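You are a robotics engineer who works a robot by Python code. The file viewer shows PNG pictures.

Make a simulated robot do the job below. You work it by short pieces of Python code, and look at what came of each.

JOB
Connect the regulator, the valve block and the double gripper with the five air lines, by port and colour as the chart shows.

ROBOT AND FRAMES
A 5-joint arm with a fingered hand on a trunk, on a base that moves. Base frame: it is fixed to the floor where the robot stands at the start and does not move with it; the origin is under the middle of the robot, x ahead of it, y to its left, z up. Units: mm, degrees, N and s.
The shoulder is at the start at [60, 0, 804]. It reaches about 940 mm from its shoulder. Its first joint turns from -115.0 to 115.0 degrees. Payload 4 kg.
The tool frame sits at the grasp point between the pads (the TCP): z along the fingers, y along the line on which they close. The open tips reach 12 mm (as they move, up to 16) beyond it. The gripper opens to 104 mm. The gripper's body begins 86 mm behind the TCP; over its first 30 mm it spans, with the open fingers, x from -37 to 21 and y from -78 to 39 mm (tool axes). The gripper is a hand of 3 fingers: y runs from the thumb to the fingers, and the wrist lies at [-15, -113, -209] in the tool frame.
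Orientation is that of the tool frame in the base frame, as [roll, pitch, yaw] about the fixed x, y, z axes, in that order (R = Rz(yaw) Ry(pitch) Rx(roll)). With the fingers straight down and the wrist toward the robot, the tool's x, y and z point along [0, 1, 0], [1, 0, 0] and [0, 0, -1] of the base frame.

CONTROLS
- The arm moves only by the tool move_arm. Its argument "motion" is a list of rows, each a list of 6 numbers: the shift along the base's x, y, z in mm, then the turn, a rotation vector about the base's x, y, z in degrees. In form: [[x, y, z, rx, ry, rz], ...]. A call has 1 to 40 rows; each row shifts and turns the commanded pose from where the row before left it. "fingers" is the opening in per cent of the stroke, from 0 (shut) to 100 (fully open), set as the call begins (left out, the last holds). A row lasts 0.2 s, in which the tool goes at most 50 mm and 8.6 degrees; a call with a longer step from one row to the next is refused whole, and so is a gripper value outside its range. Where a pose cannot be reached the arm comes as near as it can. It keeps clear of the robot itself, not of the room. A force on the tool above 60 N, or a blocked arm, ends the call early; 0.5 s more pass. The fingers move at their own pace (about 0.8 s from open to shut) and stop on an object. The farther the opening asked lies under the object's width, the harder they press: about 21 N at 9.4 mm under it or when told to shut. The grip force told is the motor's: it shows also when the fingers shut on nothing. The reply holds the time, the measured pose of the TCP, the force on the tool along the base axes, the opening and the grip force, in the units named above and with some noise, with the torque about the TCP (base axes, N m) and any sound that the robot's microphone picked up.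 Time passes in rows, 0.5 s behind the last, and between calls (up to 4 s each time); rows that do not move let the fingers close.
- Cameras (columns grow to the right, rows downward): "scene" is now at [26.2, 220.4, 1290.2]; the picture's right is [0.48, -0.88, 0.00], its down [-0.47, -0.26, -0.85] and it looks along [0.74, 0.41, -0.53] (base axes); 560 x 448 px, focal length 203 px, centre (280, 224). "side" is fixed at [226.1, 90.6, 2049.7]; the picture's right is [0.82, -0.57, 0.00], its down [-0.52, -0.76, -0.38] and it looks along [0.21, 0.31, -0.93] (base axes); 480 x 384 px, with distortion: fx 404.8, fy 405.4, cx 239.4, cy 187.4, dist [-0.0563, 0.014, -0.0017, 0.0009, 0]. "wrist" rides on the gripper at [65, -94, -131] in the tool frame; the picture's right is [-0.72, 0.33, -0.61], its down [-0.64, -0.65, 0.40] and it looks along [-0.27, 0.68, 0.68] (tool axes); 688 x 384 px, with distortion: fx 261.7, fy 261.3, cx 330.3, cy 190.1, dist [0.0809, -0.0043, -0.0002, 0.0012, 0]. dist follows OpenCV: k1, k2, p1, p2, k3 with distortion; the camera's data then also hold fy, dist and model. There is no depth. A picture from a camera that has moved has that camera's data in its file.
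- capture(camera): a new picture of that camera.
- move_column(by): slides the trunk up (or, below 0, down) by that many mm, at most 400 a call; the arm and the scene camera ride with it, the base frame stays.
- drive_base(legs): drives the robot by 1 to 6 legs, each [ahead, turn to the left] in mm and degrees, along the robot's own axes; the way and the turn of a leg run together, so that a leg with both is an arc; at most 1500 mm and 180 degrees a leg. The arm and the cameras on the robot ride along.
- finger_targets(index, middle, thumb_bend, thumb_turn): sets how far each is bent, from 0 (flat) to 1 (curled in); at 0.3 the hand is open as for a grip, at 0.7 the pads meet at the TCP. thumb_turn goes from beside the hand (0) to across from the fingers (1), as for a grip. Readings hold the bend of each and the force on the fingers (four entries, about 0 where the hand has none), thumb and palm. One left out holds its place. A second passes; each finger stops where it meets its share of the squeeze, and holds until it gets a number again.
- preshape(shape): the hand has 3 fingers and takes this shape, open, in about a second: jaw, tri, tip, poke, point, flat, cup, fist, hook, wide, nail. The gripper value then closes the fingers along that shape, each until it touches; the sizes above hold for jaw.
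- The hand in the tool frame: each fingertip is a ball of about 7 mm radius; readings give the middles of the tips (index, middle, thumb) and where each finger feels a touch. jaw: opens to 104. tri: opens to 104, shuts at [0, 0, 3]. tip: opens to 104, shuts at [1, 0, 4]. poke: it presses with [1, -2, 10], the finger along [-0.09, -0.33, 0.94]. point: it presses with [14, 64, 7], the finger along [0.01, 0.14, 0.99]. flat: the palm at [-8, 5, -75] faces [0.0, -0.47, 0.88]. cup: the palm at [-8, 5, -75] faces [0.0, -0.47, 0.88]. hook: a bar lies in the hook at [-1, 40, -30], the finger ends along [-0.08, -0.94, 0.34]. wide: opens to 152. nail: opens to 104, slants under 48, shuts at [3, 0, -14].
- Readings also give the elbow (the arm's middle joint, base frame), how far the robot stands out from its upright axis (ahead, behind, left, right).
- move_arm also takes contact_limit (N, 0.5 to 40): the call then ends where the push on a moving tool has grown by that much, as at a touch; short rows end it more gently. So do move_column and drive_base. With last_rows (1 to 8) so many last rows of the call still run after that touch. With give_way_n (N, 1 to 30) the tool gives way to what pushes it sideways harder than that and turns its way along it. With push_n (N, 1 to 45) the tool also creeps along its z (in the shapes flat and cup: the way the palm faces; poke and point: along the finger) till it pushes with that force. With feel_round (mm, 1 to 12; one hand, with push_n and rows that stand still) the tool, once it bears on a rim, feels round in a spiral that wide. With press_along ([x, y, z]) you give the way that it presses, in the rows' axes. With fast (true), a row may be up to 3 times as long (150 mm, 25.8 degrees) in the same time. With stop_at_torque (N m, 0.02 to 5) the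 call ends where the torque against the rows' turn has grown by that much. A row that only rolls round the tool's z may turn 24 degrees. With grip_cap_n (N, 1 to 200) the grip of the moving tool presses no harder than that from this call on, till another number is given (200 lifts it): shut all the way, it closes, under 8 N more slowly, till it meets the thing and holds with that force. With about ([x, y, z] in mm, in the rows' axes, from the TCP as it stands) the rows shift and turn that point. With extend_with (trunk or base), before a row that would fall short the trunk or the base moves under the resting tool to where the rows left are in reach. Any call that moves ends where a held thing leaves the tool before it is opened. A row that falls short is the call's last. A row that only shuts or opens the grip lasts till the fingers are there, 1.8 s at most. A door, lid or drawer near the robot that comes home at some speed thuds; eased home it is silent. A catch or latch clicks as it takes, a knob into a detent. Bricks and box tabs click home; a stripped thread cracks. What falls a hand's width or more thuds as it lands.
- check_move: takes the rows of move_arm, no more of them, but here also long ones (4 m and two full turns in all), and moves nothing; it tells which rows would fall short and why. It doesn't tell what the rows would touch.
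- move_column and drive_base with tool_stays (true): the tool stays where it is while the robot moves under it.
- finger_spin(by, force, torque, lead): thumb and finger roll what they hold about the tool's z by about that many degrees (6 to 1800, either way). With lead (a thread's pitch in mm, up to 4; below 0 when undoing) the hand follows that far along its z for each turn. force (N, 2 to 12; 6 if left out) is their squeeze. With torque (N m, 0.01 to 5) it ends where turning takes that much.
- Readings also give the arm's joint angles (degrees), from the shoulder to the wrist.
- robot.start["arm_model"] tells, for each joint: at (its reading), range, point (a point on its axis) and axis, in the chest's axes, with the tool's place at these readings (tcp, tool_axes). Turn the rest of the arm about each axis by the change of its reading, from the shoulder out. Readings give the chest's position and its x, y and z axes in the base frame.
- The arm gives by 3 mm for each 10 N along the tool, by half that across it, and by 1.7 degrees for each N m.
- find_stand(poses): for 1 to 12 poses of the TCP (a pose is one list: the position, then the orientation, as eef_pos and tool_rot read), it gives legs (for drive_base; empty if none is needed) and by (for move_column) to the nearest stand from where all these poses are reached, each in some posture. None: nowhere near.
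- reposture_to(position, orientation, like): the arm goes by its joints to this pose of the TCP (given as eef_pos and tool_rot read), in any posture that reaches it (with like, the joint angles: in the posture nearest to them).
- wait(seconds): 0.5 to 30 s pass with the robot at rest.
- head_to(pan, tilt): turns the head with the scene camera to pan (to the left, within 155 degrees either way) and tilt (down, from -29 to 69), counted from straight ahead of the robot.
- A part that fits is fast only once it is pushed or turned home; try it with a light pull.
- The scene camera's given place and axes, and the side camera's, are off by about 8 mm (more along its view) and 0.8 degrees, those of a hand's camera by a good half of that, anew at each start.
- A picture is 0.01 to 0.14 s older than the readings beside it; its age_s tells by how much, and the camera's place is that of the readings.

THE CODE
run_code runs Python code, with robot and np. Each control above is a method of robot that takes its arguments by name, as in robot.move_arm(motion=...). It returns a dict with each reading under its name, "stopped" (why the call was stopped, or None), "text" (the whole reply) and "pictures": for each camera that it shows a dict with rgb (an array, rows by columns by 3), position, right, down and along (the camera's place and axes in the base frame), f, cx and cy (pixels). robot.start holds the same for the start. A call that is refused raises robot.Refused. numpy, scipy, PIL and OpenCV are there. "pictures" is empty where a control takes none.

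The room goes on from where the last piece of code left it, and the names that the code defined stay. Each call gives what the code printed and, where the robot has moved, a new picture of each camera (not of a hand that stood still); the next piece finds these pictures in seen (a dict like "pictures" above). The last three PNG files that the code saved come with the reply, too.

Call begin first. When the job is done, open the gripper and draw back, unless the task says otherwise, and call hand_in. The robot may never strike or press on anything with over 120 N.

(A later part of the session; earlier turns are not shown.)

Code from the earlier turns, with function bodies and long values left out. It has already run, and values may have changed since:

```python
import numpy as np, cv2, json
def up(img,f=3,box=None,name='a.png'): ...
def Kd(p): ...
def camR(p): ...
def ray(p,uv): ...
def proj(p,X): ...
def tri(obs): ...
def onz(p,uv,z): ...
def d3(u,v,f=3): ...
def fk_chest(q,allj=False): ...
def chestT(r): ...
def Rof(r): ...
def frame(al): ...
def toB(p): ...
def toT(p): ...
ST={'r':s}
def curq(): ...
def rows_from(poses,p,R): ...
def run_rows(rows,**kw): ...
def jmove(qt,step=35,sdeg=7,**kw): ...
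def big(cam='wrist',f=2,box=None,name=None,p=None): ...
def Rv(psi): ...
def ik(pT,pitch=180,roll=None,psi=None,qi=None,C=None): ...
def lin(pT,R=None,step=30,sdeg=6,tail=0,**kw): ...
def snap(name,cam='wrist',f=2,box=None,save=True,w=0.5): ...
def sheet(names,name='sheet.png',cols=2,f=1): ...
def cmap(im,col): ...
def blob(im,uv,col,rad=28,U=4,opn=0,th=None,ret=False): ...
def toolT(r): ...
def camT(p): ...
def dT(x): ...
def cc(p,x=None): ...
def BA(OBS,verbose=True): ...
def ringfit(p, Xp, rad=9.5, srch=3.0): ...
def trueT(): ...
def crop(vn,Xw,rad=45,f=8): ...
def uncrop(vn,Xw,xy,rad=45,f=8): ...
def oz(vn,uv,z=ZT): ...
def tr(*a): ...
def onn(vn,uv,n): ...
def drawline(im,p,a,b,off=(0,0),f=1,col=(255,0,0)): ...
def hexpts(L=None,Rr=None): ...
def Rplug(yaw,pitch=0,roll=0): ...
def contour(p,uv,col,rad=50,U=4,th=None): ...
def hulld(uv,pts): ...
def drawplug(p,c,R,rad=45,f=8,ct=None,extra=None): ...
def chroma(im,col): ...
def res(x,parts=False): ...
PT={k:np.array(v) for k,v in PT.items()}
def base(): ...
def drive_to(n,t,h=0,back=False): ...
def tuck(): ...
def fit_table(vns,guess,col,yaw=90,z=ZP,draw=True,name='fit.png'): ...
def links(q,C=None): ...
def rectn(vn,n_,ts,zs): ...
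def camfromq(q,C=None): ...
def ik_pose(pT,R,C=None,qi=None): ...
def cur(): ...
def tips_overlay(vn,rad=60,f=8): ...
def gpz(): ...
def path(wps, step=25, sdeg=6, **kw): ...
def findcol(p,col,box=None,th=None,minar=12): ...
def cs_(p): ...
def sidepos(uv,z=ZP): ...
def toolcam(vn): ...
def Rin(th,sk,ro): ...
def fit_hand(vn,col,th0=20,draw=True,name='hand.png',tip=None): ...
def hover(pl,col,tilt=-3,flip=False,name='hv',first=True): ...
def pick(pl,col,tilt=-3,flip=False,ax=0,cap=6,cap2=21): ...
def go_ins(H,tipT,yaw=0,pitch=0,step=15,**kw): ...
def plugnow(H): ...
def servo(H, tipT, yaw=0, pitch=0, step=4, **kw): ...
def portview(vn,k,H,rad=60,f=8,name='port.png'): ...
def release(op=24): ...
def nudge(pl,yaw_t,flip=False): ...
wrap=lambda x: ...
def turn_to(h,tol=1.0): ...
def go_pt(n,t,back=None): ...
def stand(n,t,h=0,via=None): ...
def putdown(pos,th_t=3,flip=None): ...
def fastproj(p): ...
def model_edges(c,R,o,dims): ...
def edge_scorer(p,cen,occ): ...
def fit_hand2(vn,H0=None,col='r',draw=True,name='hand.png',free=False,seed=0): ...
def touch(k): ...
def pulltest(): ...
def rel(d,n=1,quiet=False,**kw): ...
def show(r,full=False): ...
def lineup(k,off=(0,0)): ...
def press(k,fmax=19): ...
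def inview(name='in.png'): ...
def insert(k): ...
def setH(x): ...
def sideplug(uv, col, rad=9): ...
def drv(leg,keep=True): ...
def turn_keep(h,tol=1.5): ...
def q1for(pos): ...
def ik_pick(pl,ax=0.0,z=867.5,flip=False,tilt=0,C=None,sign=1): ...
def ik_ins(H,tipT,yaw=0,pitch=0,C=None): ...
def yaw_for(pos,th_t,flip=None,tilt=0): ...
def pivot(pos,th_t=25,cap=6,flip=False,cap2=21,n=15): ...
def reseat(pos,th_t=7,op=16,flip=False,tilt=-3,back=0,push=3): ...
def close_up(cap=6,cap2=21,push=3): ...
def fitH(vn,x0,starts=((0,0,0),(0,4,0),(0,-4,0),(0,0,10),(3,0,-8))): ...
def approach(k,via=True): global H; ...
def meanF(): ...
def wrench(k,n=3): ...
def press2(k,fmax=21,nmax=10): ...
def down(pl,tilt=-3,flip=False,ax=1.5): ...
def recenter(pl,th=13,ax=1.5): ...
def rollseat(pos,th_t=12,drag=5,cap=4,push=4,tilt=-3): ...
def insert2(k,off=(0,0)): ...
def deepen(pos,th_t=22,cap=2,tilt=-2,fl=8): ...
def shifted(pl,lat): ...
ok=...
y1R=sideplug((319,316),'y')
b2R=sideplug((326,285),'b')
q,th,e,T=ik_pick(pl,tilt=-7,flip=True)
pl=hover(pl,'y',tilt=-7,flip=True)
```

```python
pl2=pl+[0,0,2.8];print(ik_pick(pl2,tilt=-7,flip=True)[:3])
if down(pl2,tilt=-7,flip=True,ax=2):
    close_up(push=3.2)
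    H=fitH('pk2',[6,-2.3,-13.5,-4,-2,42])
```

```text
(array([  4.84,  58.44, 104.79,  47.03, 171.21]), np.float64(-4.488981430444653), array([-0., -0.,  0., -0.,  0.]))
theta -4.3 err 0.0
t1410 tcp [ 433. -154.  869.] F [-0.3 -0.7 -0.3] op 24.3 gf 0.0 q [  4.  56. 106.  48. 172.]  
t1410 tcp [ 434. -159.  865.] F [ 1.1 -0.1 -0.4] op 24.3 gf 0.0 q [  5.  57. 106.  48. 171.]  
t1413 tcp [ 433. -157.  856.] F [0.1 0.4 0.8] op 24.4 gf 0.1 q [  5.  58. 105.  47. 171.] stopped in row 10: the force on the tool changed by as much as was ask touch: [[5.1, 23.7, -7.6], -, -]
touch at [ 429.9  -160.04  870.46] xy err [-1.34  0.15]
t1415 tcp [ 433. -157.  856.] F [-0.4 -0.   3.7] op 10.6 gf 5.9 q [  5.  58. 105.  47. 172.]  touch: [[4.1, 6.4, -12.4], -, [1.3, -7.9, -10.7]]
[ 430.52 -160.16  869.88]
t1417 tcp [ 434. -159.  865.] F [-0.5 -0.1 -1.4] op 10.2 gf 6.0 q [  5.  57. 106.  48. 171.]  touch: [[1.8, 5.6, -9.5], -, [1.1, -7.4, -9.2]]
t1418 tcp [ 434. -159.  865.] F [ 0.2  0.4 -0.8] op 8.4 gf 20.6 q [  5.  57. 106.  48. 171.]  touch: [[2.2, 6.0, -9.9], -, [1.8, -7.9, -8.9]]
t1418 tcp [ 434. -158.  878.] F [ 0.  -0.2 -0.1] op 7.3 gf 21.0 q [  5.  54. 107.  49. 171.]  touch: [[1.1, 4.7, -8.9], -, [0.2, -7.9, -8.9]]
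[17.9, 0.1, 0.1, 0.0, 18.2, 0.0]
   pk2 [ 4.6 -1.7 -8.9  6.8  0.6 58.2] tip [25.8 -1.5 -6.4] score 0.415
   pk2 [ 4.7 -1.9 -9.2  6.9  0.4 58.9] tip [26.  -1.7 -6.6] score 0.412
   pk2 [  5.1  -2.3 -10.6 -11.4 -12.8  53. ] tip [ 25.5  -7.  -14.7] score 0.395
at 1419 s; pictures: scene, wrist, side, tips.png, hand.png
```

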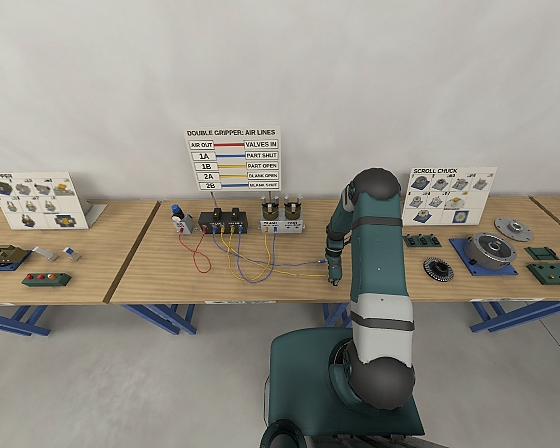

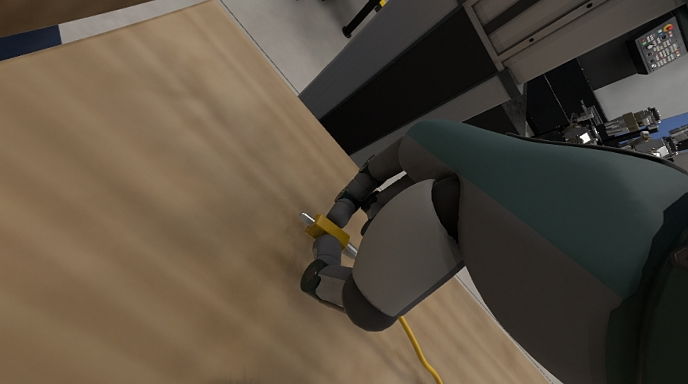

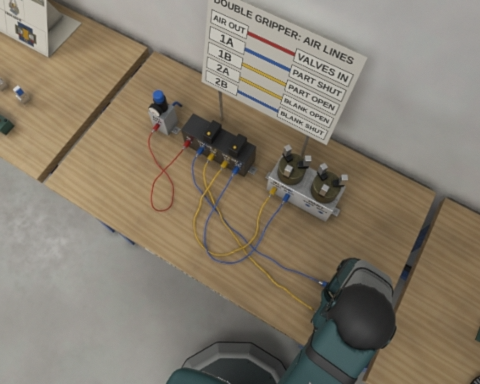

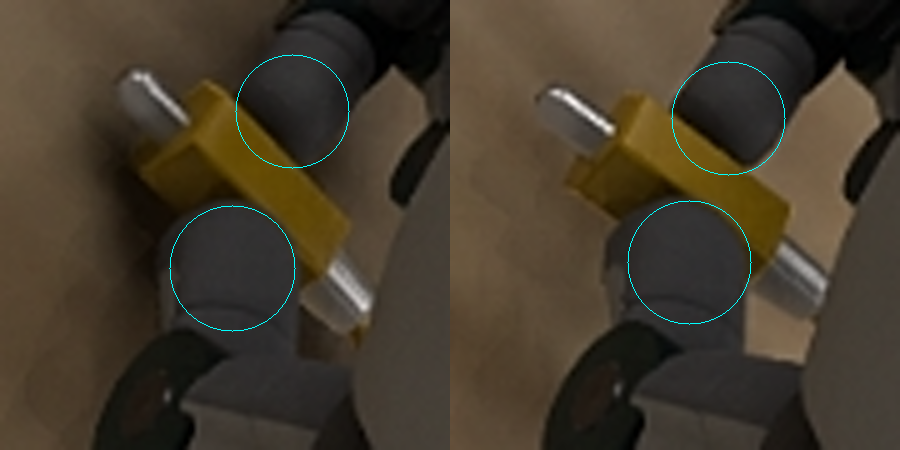

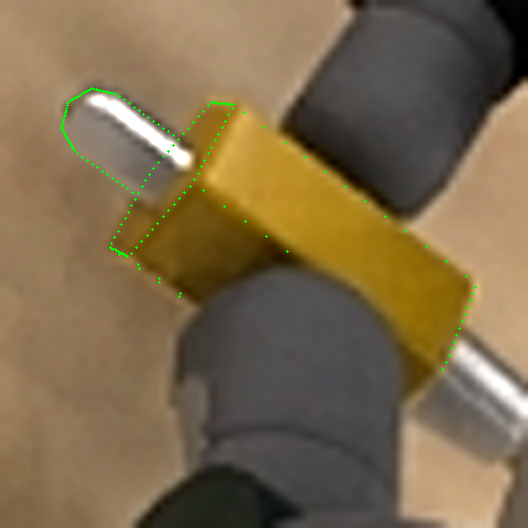

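```python
def setdown_here():
    r=show(robot.move_arm(motion=[[0,0,-1.5,0,0,0]]*18,contact_limit=2.5,fingers=0,grip_cap_n=8));print(gpz())
    r=show(robot.move_arm(motion=[[0]*6]*3,fingers=24))
    r=show(robot.move_arm(motion=[[0,0,6,0,0,0]]*4))
setdown_here()
pl=hover(pl2,'y',tilt=0.5,flip=True,first=False)
pl2=pl.copy()
while ik_pick(pl2,tilt=.5,flip=True,ax=2)[0][4]>171.3: pl2[2]+=.5
print(pl,pl2)
if down(pl2,tilt=.5,flip=True,ax=2):
    close_up(push=3.2)
    H=fitH('pk2',[6,-2.3,-13.5,-4,-2,36],starts=((0,0,0),(0,0,-12),(0,0,12),(4,2,0)))
```

```text
t1422 tcp [ 435. -156.  860.] F [-1.3  0.6  0.7] op 7.2 gf 8.3 q [  5.  57. 105.  47. 172.] stopped in row 13: the force on the tool changed by as much as was ask touch: [[2.4, 6.4, -10.3], -, [2.0, -8.2, -10.1]]
[ 431.03 -161.19  874.21]
t1424 tcp [ 435. -156.  859.] F [-0.5  0.4  0.2] op 25.7 gf 0.1 q [  5.  57. 105.  47. 171.]  
t1425 tcp [ 432. -159.  883.] F [0.7 0.  0.3] op 25.5 gf 0.0 q [  5.  54. 107.  49. 171.]  
plan q [  4.84  62.3   97.86  57.67 171.14] theta -5.4 err 0.0
t1426 tcp [ 430. -138.  884.] F [ 0.4 -0.1 -0.7] op 25.5 gf 0.1 q [  1.  57. 101.  59. 171.]  
plug [ 435.2  -163.57  -91.06] med res 0.53
[ 435.2  -163.57  -91.06] [ 435.2  -163.57  -87.56]
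theta -5.5 err 0.0
t1428 tcp [ 434. -156.  871.] F [ 0.6 -0.1 -0.1] op 25.5 gf 0.1 q [  4.  60.  98.  60. 171.]  
t1429 tcp [ 436. -159.  862.] F [-0.3 -0.1  0.3] op 25.5 gf 0.1 q [  5.  61.  97.  59. 170.]  
t1432 tcp [ 435. -157.  854.] F [-0.6  0.1  1.3] op 25.6 gf 0.1 q [  5.  63.  96.  59. 170.] stopped in row 9: the force on the tool changed by as much as was aske touch: [[6.1, 15.9, -7.4], -, -]
touch at [ 435.37 -161.23  868.28] xy err [0.26 0.34]
t1434 tcp [ 435. -157.  853.] F [ 0.5 -0.7  0.7] op 11.1 gf 6.1 q [  5.  63.  97.  59. 171.]  touch: [[4.2, 8.5, -11.5], -, [3.2, -8.7, -14.2]]
[ 435.38 -160.23  867.94]
t1435 tcp [ 435. -158.  861.] F [ 0.  -0.4 -0.2] op 11.0 gf 6.2 q [  5.  62.  97.  59. 170.]  touch: [[3.3, 6.6, -13.0], -, [2.8, -8.8, -13.7]]
t1436 tcp [ 435. -158.  861.] F [0.3 0.5 0. ] op 8.4 gf 20.9 q [  5.  62.  97.  59. 170.]  touch: [[2.9, 6.2, -12.5], -, [3.3, -8.8, -13.1]]
t1437 tcp [ 434. -158.  876.] F [-0.1  0.8 -0.9] op 7.9 gf 21.4 q [  5.  60.  98.  60. 170.]  touch: [[3.9, 5.8, -12.9], -, [3.3, -9.4, -13.2]]
[17.5, 0.0, 0.1, 0.1, 16.7, 0.0]
   pk2 [  3.7  -1.9 -11.1  -4.3  -0.2  48.7] tip [ 25.   -2.  -12.7] score 0.452
   pk2 [  3.7  -1.9 -11.1  -4.3  -0.2  48.6] tip [ 25.   -2.  -12.7] score 0.452
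   pk2 [  3.7  -1.9 -11.1  -4.2  -0.2  48.6] tip [ 25.   -2.  -12.7] score 0.452
at 1437 s; pictures: scene, wrist, side, fit.png, tips.png, hand.png
```

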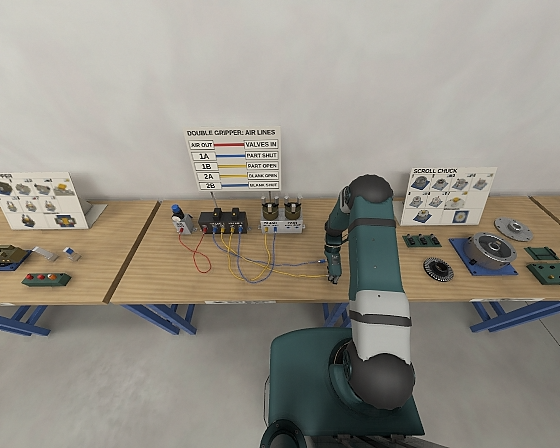

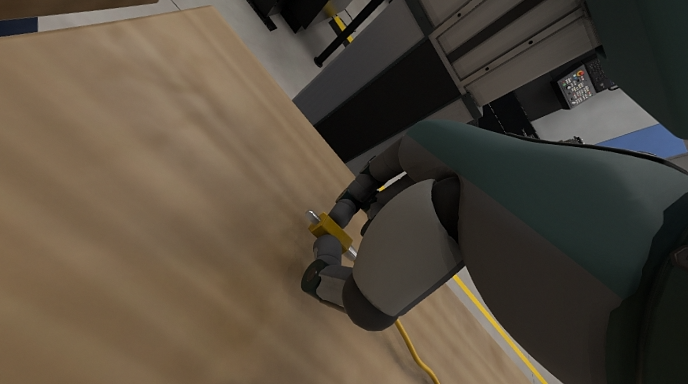

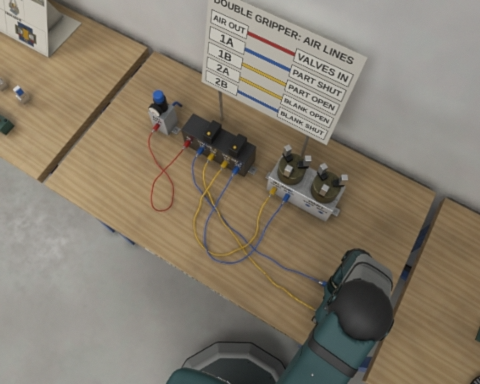

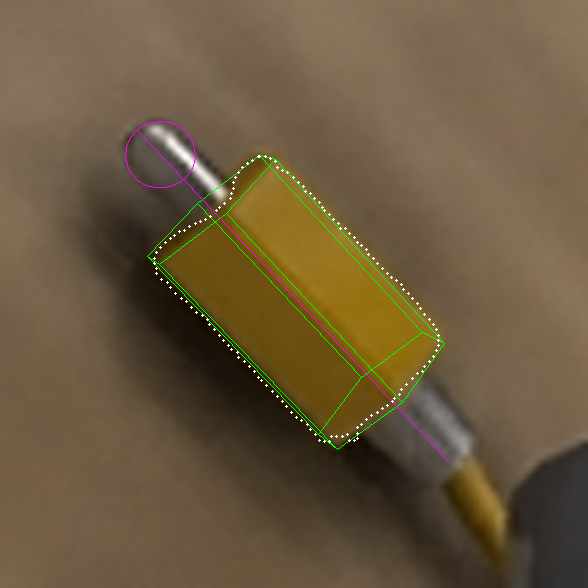

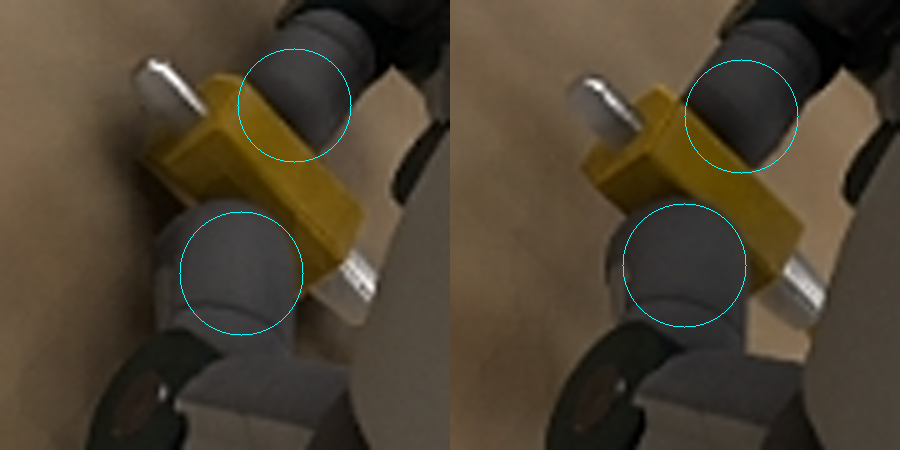

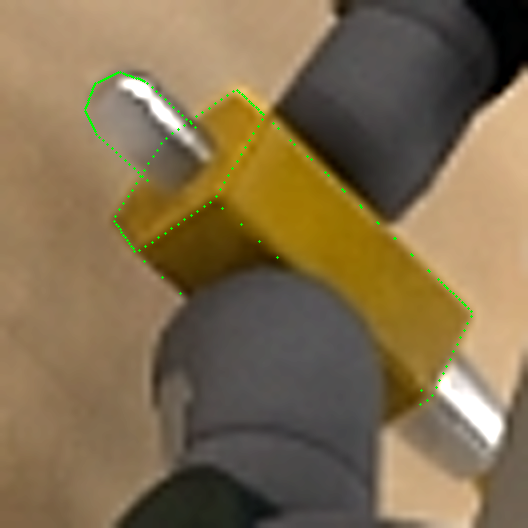

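```python
def flip_pick(pl,col,tilt,ax=3,first=False,lat=0):
    global H
    pl2=pl.copy()
    while ik_pick(pl2,tilt=tilt,flip=True,ax=ax)[0][4]>171.3: pl2[2]+=.5
    pl=hover(pl2,col,tilt=tilt,flip=True,first=first);pl2=pl.copy()
    while ik_pick(pl2,tilt=tilt,flip=True,ax=ax)[0][4]>171.3: pl2[2]+=.5
    print(pl,pl2)
    if down(shifted(pl2,lat),tilt=tilt,flip=True,ax=ax):
        close_up(push=3.5)
        H=fitH('pk2',[6,-2.3,-13.5,-4,-2,36],starts=((0,0,0),(0,0,-12),(0,0,12),(4,2,0)))
    return pl
setdown_here()
pl=flip_pick(pl,'y',4.5)
```

```text
t1441 tcp [ 436. -159.  857.] F [-0.2 -0.4  1.7] op 9.3 gf 7.6 q [  5.  62.  97.  59. 170.] stopped in row 16: the force on the tool changed by as much as was ask touch: [[3.5, 6.0, -13.2], -, [2.8, -9.3, -12.5]]
[ 435.87 -159.42  870.15]
t1442 tcp [ 436. -159.  857.] F [ 0.6 -0.5 -0.7] op 25.3 gf 0.1 q [  5.  62.  97.  59. 170.]  
t1443 tcp [ 436. -157.  880.] F [-0.4 -0.9 -0.7] op 25.3 gf 0.0 q [  5.  59.  99.  60. 170.]  
plan q [  5.04  64.94  93.04  63.94 170.59] theta -6.3 err 0.0
t1445 tcp [ 432. -136.  885.] F [0.2 0.1 0.9] op 25.3 gf 0.0 q [  1.  60.  96.  66. 171.]  
plug [ 436.75 -162.44  -89.5 ] med res 0.21
[ 436.75 -162.44  -89.5 ] [ 436.75 -162.44  -87.  ]
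theta -6.2 err 0.0
t1447 tcp [ 435. -155.  870.] F [0.3 0.4 0.7] op 25.3 gf 0.1 q [  4.  62.  94.  65. 171.]  
t1447 tcp [ 434. -157.  866.] F [0.2 0.2 0. ] op 25.3 gf 0.1 q [  5.  63.  94.  64. 170.]  
t1450 tcp [ 434. -157.  855.] F [0.8 0.2 1.5] op 25.0 gf 0.1 q [  5.  65.  93.  64. 170.] stopped in row 12: the force on the tool changed by as much as was ask touch: [-, -, [3.8, -22.5, -7.2]]
touch at [ 434.55 -159.58  868.24] xy err [-2.05 -0.14]
t1452 tcp [ 434. -155.  854.] F [ 0.5 -0.8  3.7] op 11.2 gf 6.3 q [  4.  65.  93.  64. 170.]  touch: [[2.5, 6.8, -13.1], -, [3.3, -9.0, -14.1]]
[ 435.98 -160.33  867.39]
t1453 tcp [ 435. -157.  861.] F [ 0.7 -0.2 -0.5] op 11.1 gf 6.2 q [  5.  64.  94.  64. 170.]  touch: [[3.2, 7.2, -12.1], -, [2.7, -7.9, -13.8]]
t1454 tcp [ 435. -157.  861.] F [-0.5  0.7 -0.4] op 7.4 gf 21.1 q [  5.  64.  94.  64. 170.]  touch: [[3.1, 6.1, -9.7], -, [2.1, -7.4, -12.6]]
t1455 tcp [ 432. -156.  875.] F [-0.5 -0.3  0.3] op 7.3 gf 21.2 q [  4.  62.  95.  65. 171.]  touch: [[3.5, 6.0, -9.9], -, [1.8, -8.5, -12.5]]
[19.5, 0.0, 0.1, 0.0, 17.5, 0.0]
   pk2 [  6.3  -1.2 -11.    0.2  -1.2  12.5] tip [ 27.7  -1.6 -10.9] score 0.423
   pk2 [  6.3  -1.1 -11.    0.2  -1.3  12.4] tip [ 27.7  -1.6 -10.9] score 0.423
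   pk2 [  6.3  -1.1 -10.9   0.3  -1.3  12.4] tip [ 27.7  -1.6 -10.8] score 0.423
at 1455 s; pictures: scene, wrist, side, fit.png, tips.png, hand.png
```

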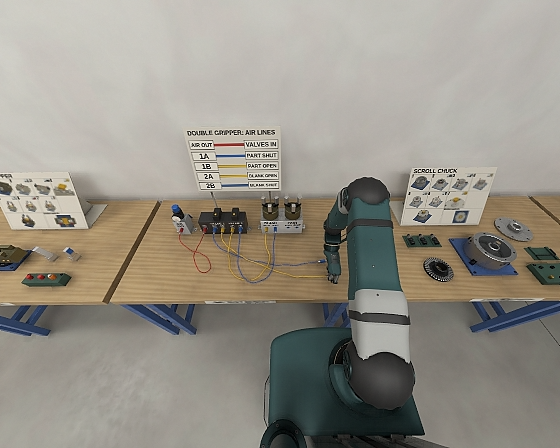

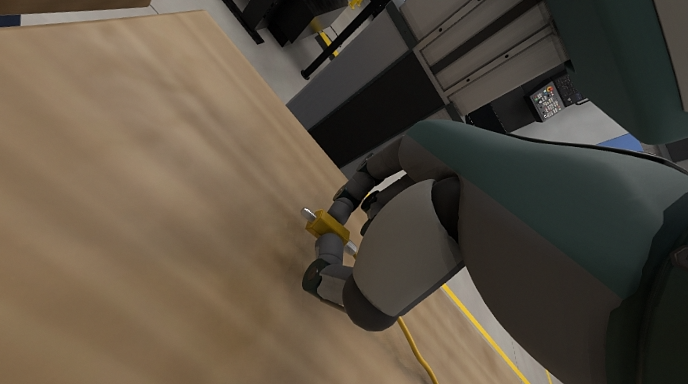

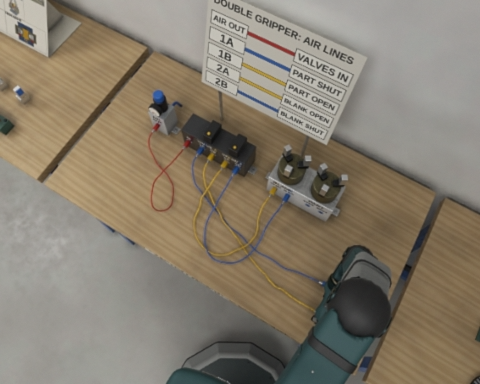

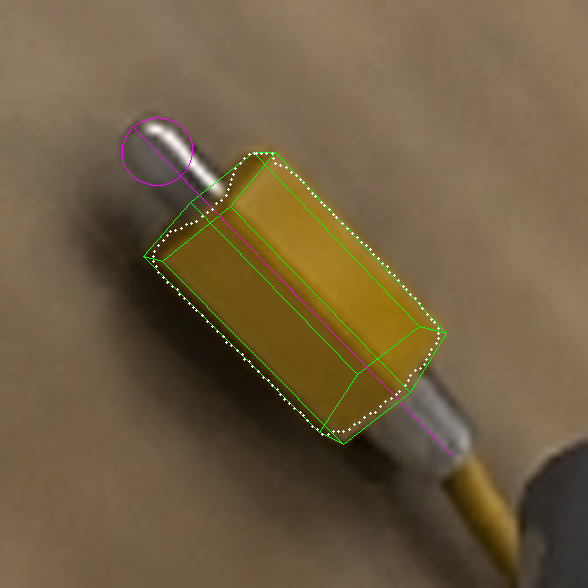

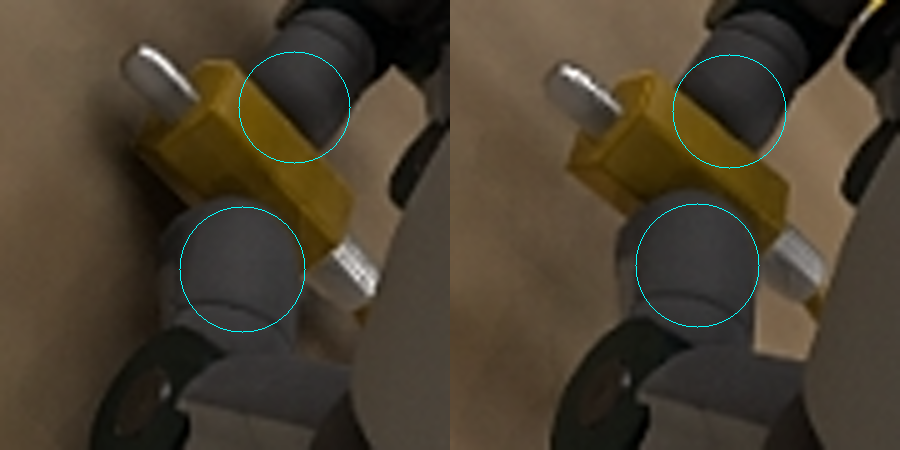

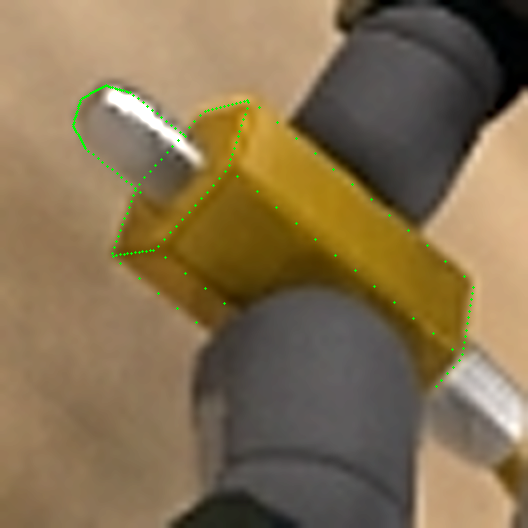

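```python
show(robot.move_arm(motion=[[0,0,5,0,0,0]]*2,fingers=0,grip_cap_n=14))
path([(455,-130,925,200,155),(530,-55,940,175,115),(585,-10,910,150,65)],step=14,contact_limit=4)
snap('c1',f=2);snap('sd','side',f=3,box=(40,80,440,380),w=0)
```

```text
t1456 tcp [ 433. -156.  886.] F [ 0.3  0.4 -0.6] op 7.3 gf 14.3 q [  4.  60.  96.  66. 171.]  touch: [[3.1, 4.8, -10.6], -, [3.2, -9.2, -11.1]]
t1466 tcp [584. -12. 908.] F [0.  0.5 0.2] op 7.4 gf 14.5 q [ -8.  50. 116. -16.  65.]  touch: [[1.3, 5.3, -9.2], -, [1.9, -9.0, -10.6]]
at 1467 s; pictures: scene, wrist, side, c1.png, sd.png
```

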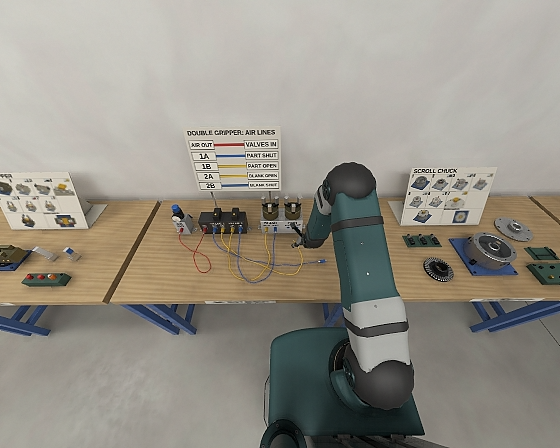

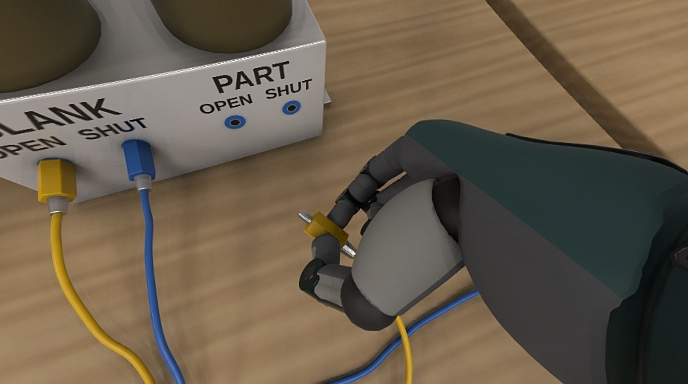

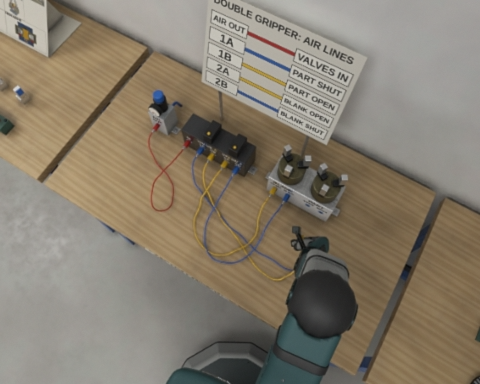

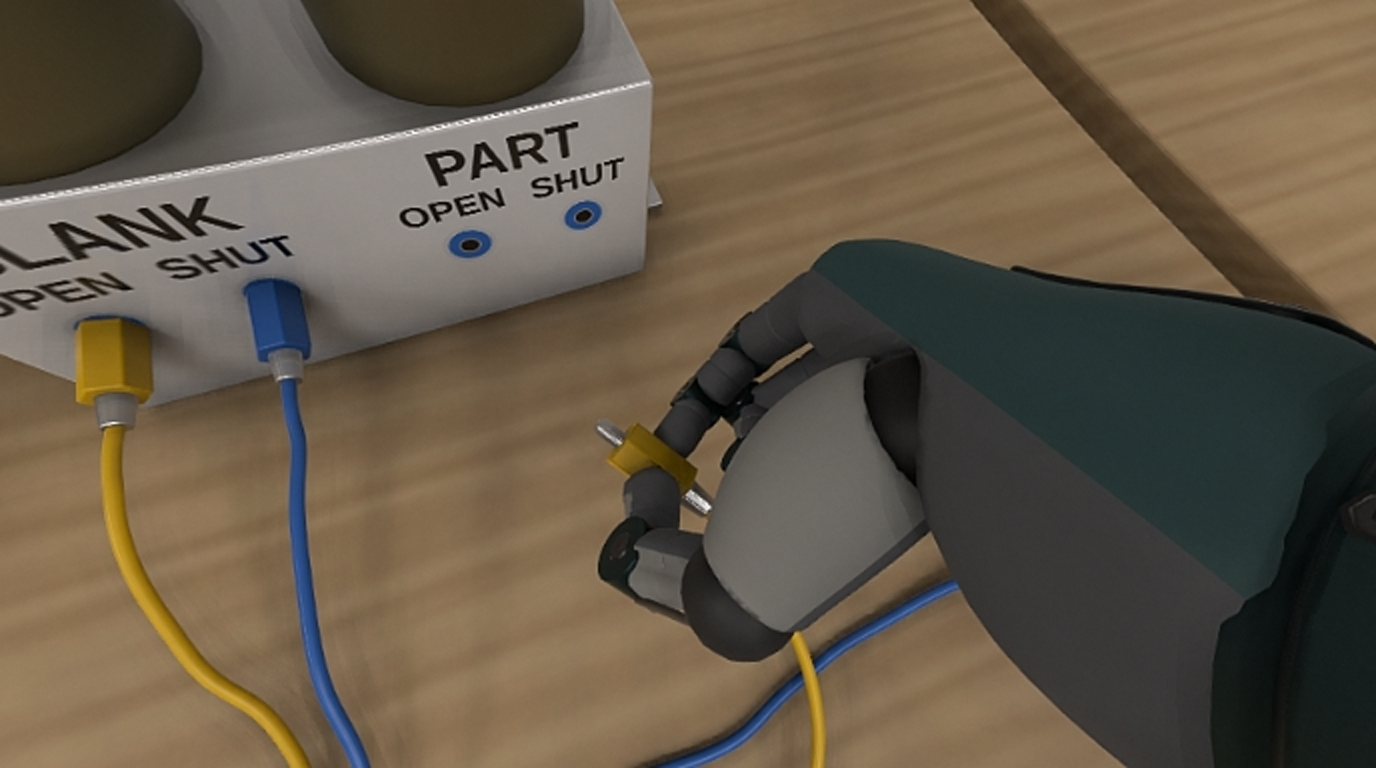

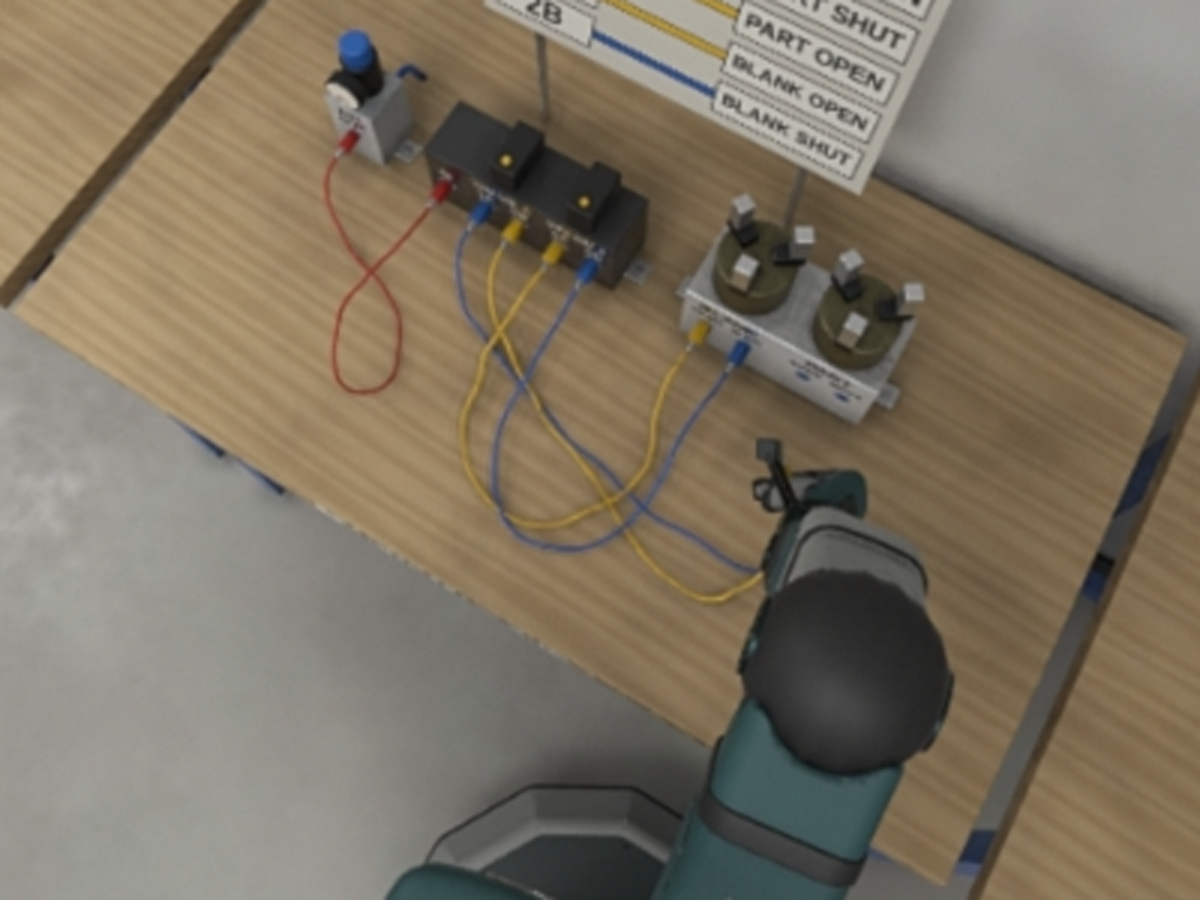

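```python
pivot([590,10],th_t=31,cap=5,cap2=16,n=14)
H=fitH('pv1',[6,-2,-10.5,22,2,55],starts=((0,0,0),(0,0,-12),(0,0,12),(0,6,0),(0,0,-24)))
```

```text
yaw 66.2226161919638 [-10.62  63.18 114.37 -44.36  44.95] 31.000000000326807 [-0. -0. -0. -0.  0.]
t1468 tcp [596.  14. 883.] F [ 0.4  0.4 -0.6] op 7.4 gf 14.0 q [-10.  58. 117. -42.  45.]  touch: [[1.0, 5.0, -8.4], -, [1.9, -9.1, -11.0]]
t1470 tcp [591.  13. 864.] F [ 0.5  0.4 -0.4] op 7.4 gf 13.8 q [-11.  61. 116. -44.  45.]  touch: [[1.3, 4.9, -8.7], -, [1.9, -9.1, -11.0]]
t1472 tcp [591.  14. 860.] F [0.1 0.4 0.6] op 8.2 gf 5.3 q [-11.  62. 115. -44.  45.] stopped in row 10: the force on the tool changed by as much as was ask touch: [[2.1, 5.3, -9.5], -, [2.7, -9.3, -11.1]]
[586.96   9.63 872.97]
t1473 tcp [591.  14. 860.] F [-0.2 -0.1  0.4] op 7.7 gf 7.1 q [-11.  62. 115. -44.  45.]  touch: [[3.8, 4.6, -9.8], -, [2.8, -9.0, -11.2]]
t1474 tcp [588.  13. 887.] F [ 0.7 -0.4 -1.2] op 7.6 gf 7.4 q [-11.  58. 119. -43.  45.]  touch: [[3.0, 5.4, -8.9], -, [3.4, -9.0, -10.6]]
[5.8, 0.0, 0.0, 0.0, 5.2, 0.0]
   pv1 [ 5.6 -2.2 -8.7 20.1  1.2 53.1] tip [25.7 -1.7 -1.3] score 0.416
   pv1 [ 5.6 -2.1 -8.6 20.1  1.3 53.1] tip [25.7 -1.6 -1.3] score 0.416
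   pv1 [ 5.7 -2.2 -8.7 20.1  1.3 53. ] tip [25.7 -1.7 -1.4] score 0.416
at 1475 s; pictures: scene, wrist, side, hand.png
```

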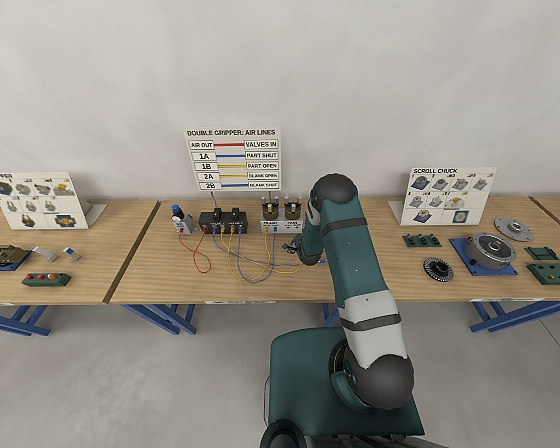

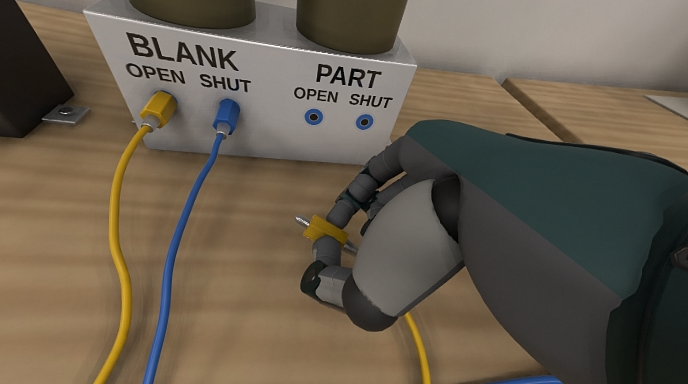

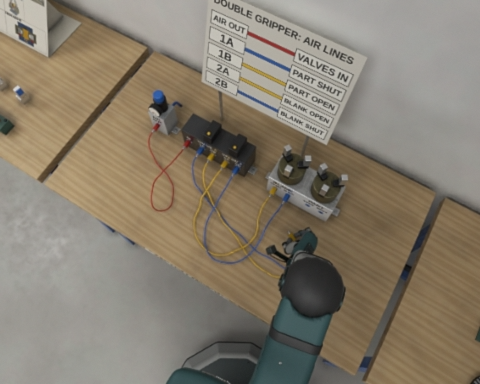

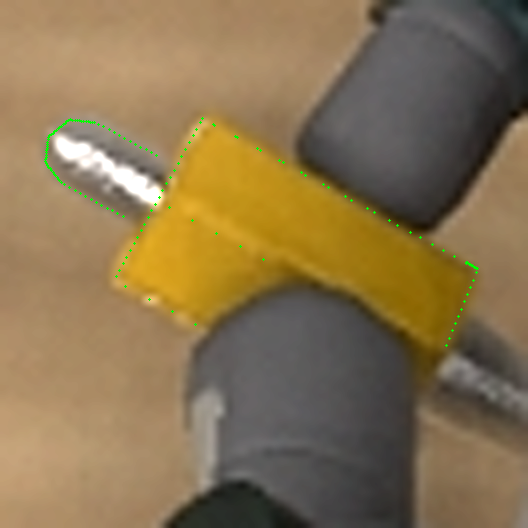

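```python
for g in (-36,0,12):
    q,e,T=ik_ins(H,PT['PO']+[g,0,0]);print(g,q.round(0),round(e,2),{k:v.round(0) for k,v in links(q).items() if k in('wr','cam','tcp')})
path([(580,15,910,145,70)],step=12,contact_limit=4)
approach('PO')
```

```text
-36 [-12.  54. 101.   7. 114.] 0.0 {'wr': array([ 542.,  -20., 1118.]), 'cam': array([ 645.,   -2., 1073.]), 'tcp': array([631.,  25., 901.])}
0 [-11.  58.  93.  12. 113.] 0.0 {'wr': array([ 578.,  -20., 1118.]), 'cam': array([ 681.,   -2., 1073.]), 'tcp': array([667.,  25., 901.])}
12 [-11.  59.  90.  14. 113.] 0.0 {'wr': array([ 590.,  -19., 1118.]), 'cam': array([ 693.,   -2., 1073.]), 'tcp': array([679.,  25., 901.])}
t1477 tcp [581.  15. 911.] F [-0.6 -0.7  0.2] op 7.6 gf 7.4 q [-11.  51. 119. -24.  70.]  touch: [[3.8, 5.2, -9.3], -, [1.7, -7.6, -11.2]]
t1479 tcp [582.  26. 911.] F [ 0.7 -1.1  0.4] op 7.6 gf 7.1 q [-13.  49. 112.   1. 114.]  touch: [[4.3, 5.0, -9.0], -, [1.8, -8.3, -10.2]]
t1482 tcp [632.  24. 901.] F [ 0.1 -0.   0.4] op 7.5 gf 7.4 q [-12.  54. 101.   7. 114.]  touch: [[3.9, 5.0, -9.1], -, [2.0, -7.9, -10.0]]
   j0 [ 5.7 -1.7 -8.6 15.8  0.8 58.8] tip [26.3 -1.4 -2.7] score 0.428
   j0 [ 6.3 -2.3 -9.1 17.8  2.7 58.1] tip [26.6 -1.3 -2.6] score 0.427
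   j0 [ 5.6 -1.4 -8.1 15.2  0.8 58.4] tip [26.3 -1.1 -2.5] score 0.426
(array([655.18,  18.67, 910.92]), array([-2.68, -3.85]))
t1484 tcp [642.  23. 904.] F [-0.4 -0.  -0.1] op 7.0 gf 6.9 q [-11.  56.  95.  16. 110.]  touch: [[2.7, 4.6, -8.8], -, [3.4, -9.4, -10.7]]
  tip [666.55  18.17 910.65] [0.09 0.21]
   j1 [ 5.6 -1.5 -8.2 14.4  0.6 58.4] tip [26.4 -1.3 -2.8] score 0.437
   j1 [ 5.6 -1.5 -8.1 14.4  0.6 58.5] tip [26.4 -1.3 -2.8] score 0.437
   j1 [ 5.6 -1.6 -8.1 14.5  0.5 58.9] tip [26.4 -1.4 -2.8] score 0.437
(array([666.63,  18.18, 910.55]), array([-0.65, -1.01]))
at 1484 s; pictures: scene, wrist, side, hand.png, port.png
```

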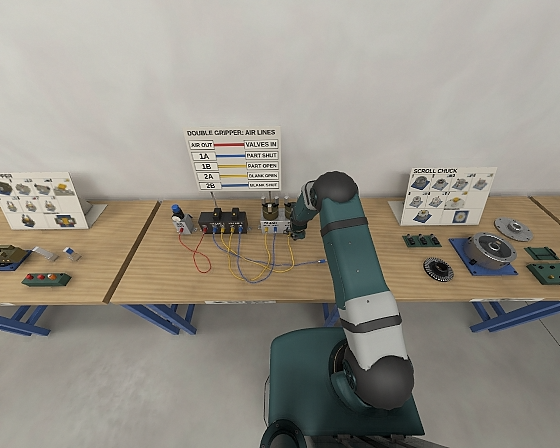

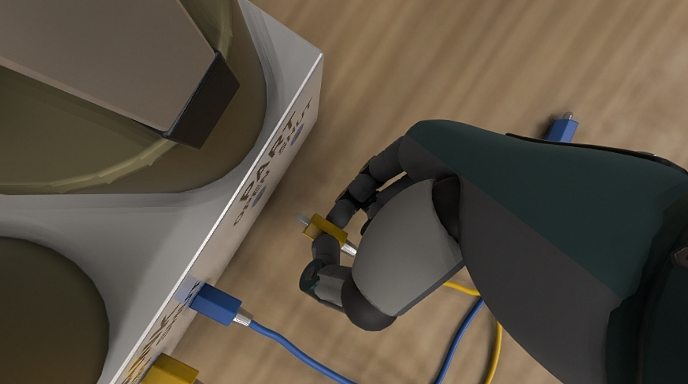

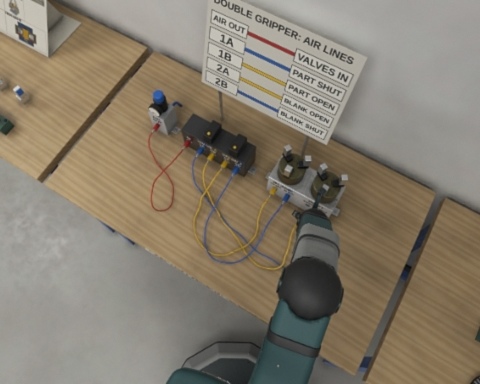

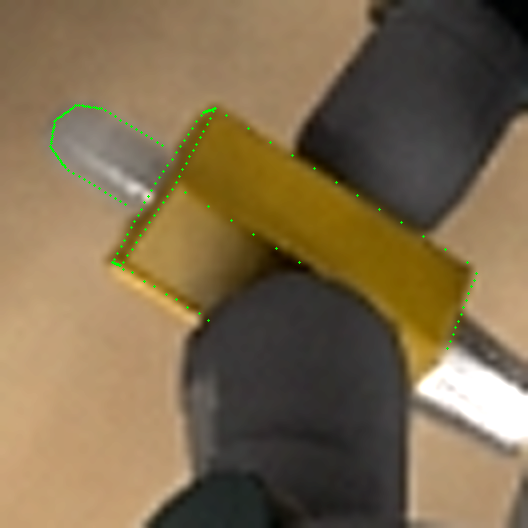

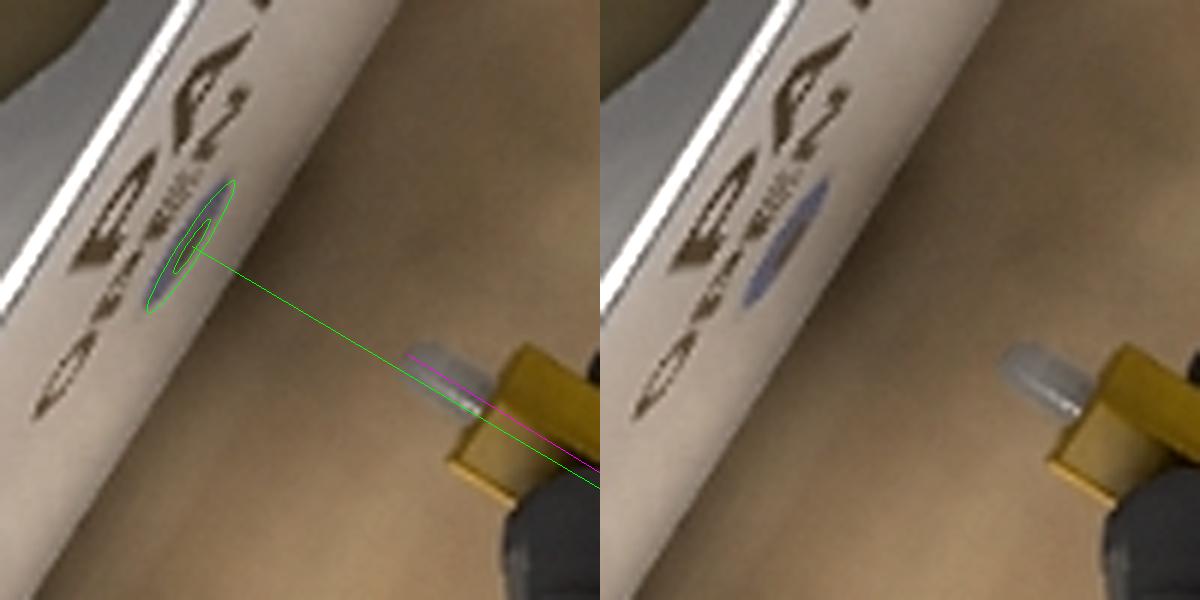

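```python
q,e,T=ik_ins(H,PT['PO']+[10,0,0]);print({k:v.round(0) for k,v in links(q).items() if k in('wr','cam','tcp')})
ok=lineup('PO');d=touch('PO') if ok else None
if d is not None and d>1.5: ok=press2('PO',fmax=7.5,nmax=4)
print(ST['r']['touch'],ST['r']['opening']);inview()
```

```text
{'wr': array([ 608.,  -17., 1127.]), 'cam': array([ 706.,    5., 1073.]), 'tcp': array([676.,  25., 902.])}
  rel [ 9.9  1.1 -0.2] tip [676.18  20.75 911.46] F [ 0.03  0.54 -0.5 ] gf 7.1  []
  rel [ 6.3 -0.7 -0.8] tip [682.28  18.5  908.76] F [ 0.2  -0.53 -1.2 ] gf 7.1  []
  rel [5.2 0.9 1.1] tip [690.1   21.59 908.74] F [-0.59  0.38 -1.4 ] gf 7.5  []
  rel [10  0  0] tip [693.94  21.09 910.05] F [-1.06  1.04  0.4 ] gf 16.1 STOP []
depth 3.440931977847299 lateral [ 1.29 -0.25]
   F [-0.8 -0.  -1.6] M at port [-14.   2.  -1.] tcp [671.7  26.9 902.2] gf 16.2 
  rel [3. 0. 0.] tip [694.46  21.07 909.25] F [-4.98 -1.02 -1.2 ] gf 15.5  []
   F [-6.1  0.4 -1.7] M at port [-9. -5. -4.] tcp [671.1  26.2 900.8] gf 16.2 
  rel [ 3.   0.  -0.1] tip [695.76  21.94 909.13] F [-8.48  1.91 -1.3 ] gf 15.9  []
   F [-9.1  2.2 -0.4] M at port [-12. -17. -15.] tcp [672.4  25.4 901.9] gf 16.1 
[[1.7, 5.3, -8.8], None, [4.8, -8.9, -9.8]] 7.6
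at 1496 s; pictures: scene, wrist, side, in.png
```

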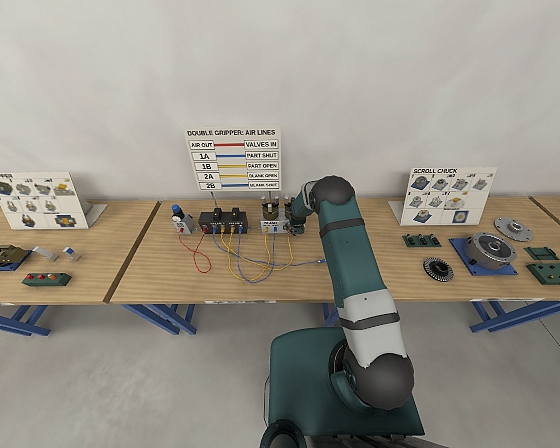

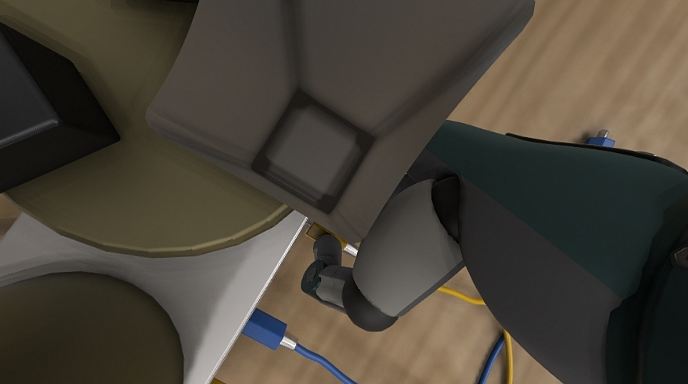

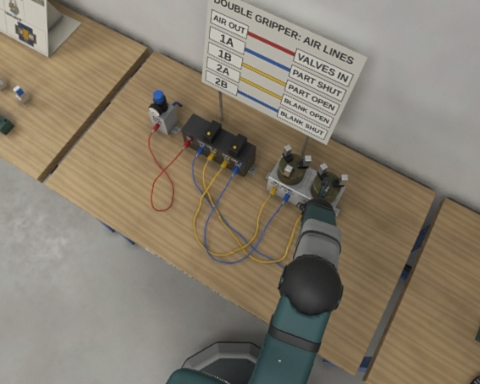

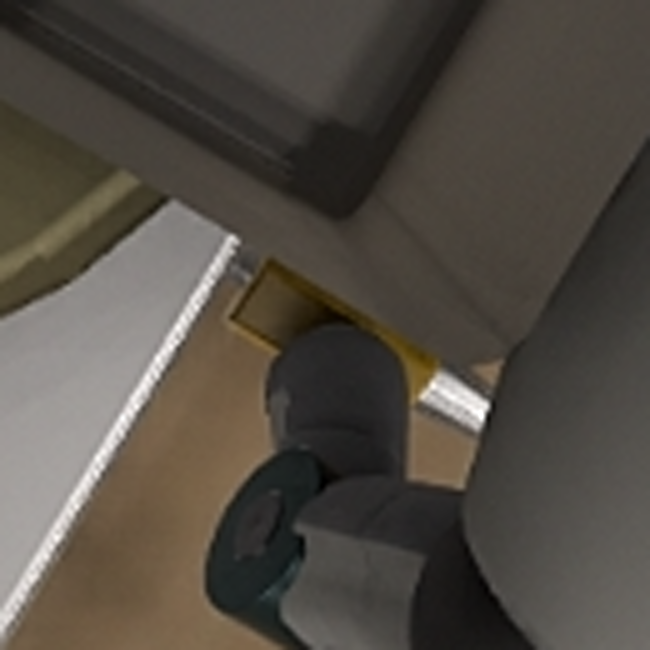

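```python
show(robot.move_arm(motion=[[0]*6]*2,fingers=0,grip_cap_n=21))
ok=press2('PO',fmax=16,nmax=7);print('snapped',ok,ST['r']['touch'],ST['r']['opening']);inview()
if ok: ok=pulltest()
```

```text
t1497 tcp [672.  25. 902.] F [-9.3  2.1 -0.5] op 7.3 gf 20.8 q [-11.  59.  87.  21. 110.]  touch: [[3.1, 4.9, -8.3], -, [6.0, -8.5, -9.0]]
   F [-9.   1.9 -0.3] M at port [  9. -13.  -0.] tcp [672.5  25.3 901.9] gf 21.2 
  rel [ 3.   0.  -0.2] tip [697.73  18.75 910.01] F [-12.84   2.48  -0.2 ] gf 21.1  []
   F [-12.2   2.2  -0.3] M at port [ -8. -27.   4.] tcp [674.9  25.3 901.7] gf 21.0 
  rel [ 1.6 -0.  -0.3] tip [699.95  20.45 909.73] F [-9.77  3.16 -0.9 ] gf 21.0  []
   F [-9.6  3.1 -0.5] M at port [  2. -10.  -9.] tcp [676.9  25.8 901.5] gf 21.1 SNAP
snapped True [[4.5, 4.9, -9.0], None, [4.1, -9.7, -10.7]] 6.8
  rel [1.5 0.  0. ] tip [703.36  20.89 910.14] F [-9.38  0.89  0.9 ] gf 20.9  []
  rel [-3  0  0] tip [703.15  20.97 910.14] F [-5.14  1.26  0.  ] gf 21.5  []
  rel [-3  0  0] tip [702.27  21.9  909.43] F [ 1.74  1.4  -0.7 ] gf 21.1  []
  rel [-1.5  0.   0. ] tip [700.48  21.87 909.94] F [ 3.53  0.03 -2.5 ] gf 21.1  []
HOLDS
  rel [3.5 0.  0. ] tip [699.29  21.35 909.01] F [-4.25  2.72 -0.5 ] gf 20.9  []
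at 1507 s; pictures: scene, wrist, side, in.png
```

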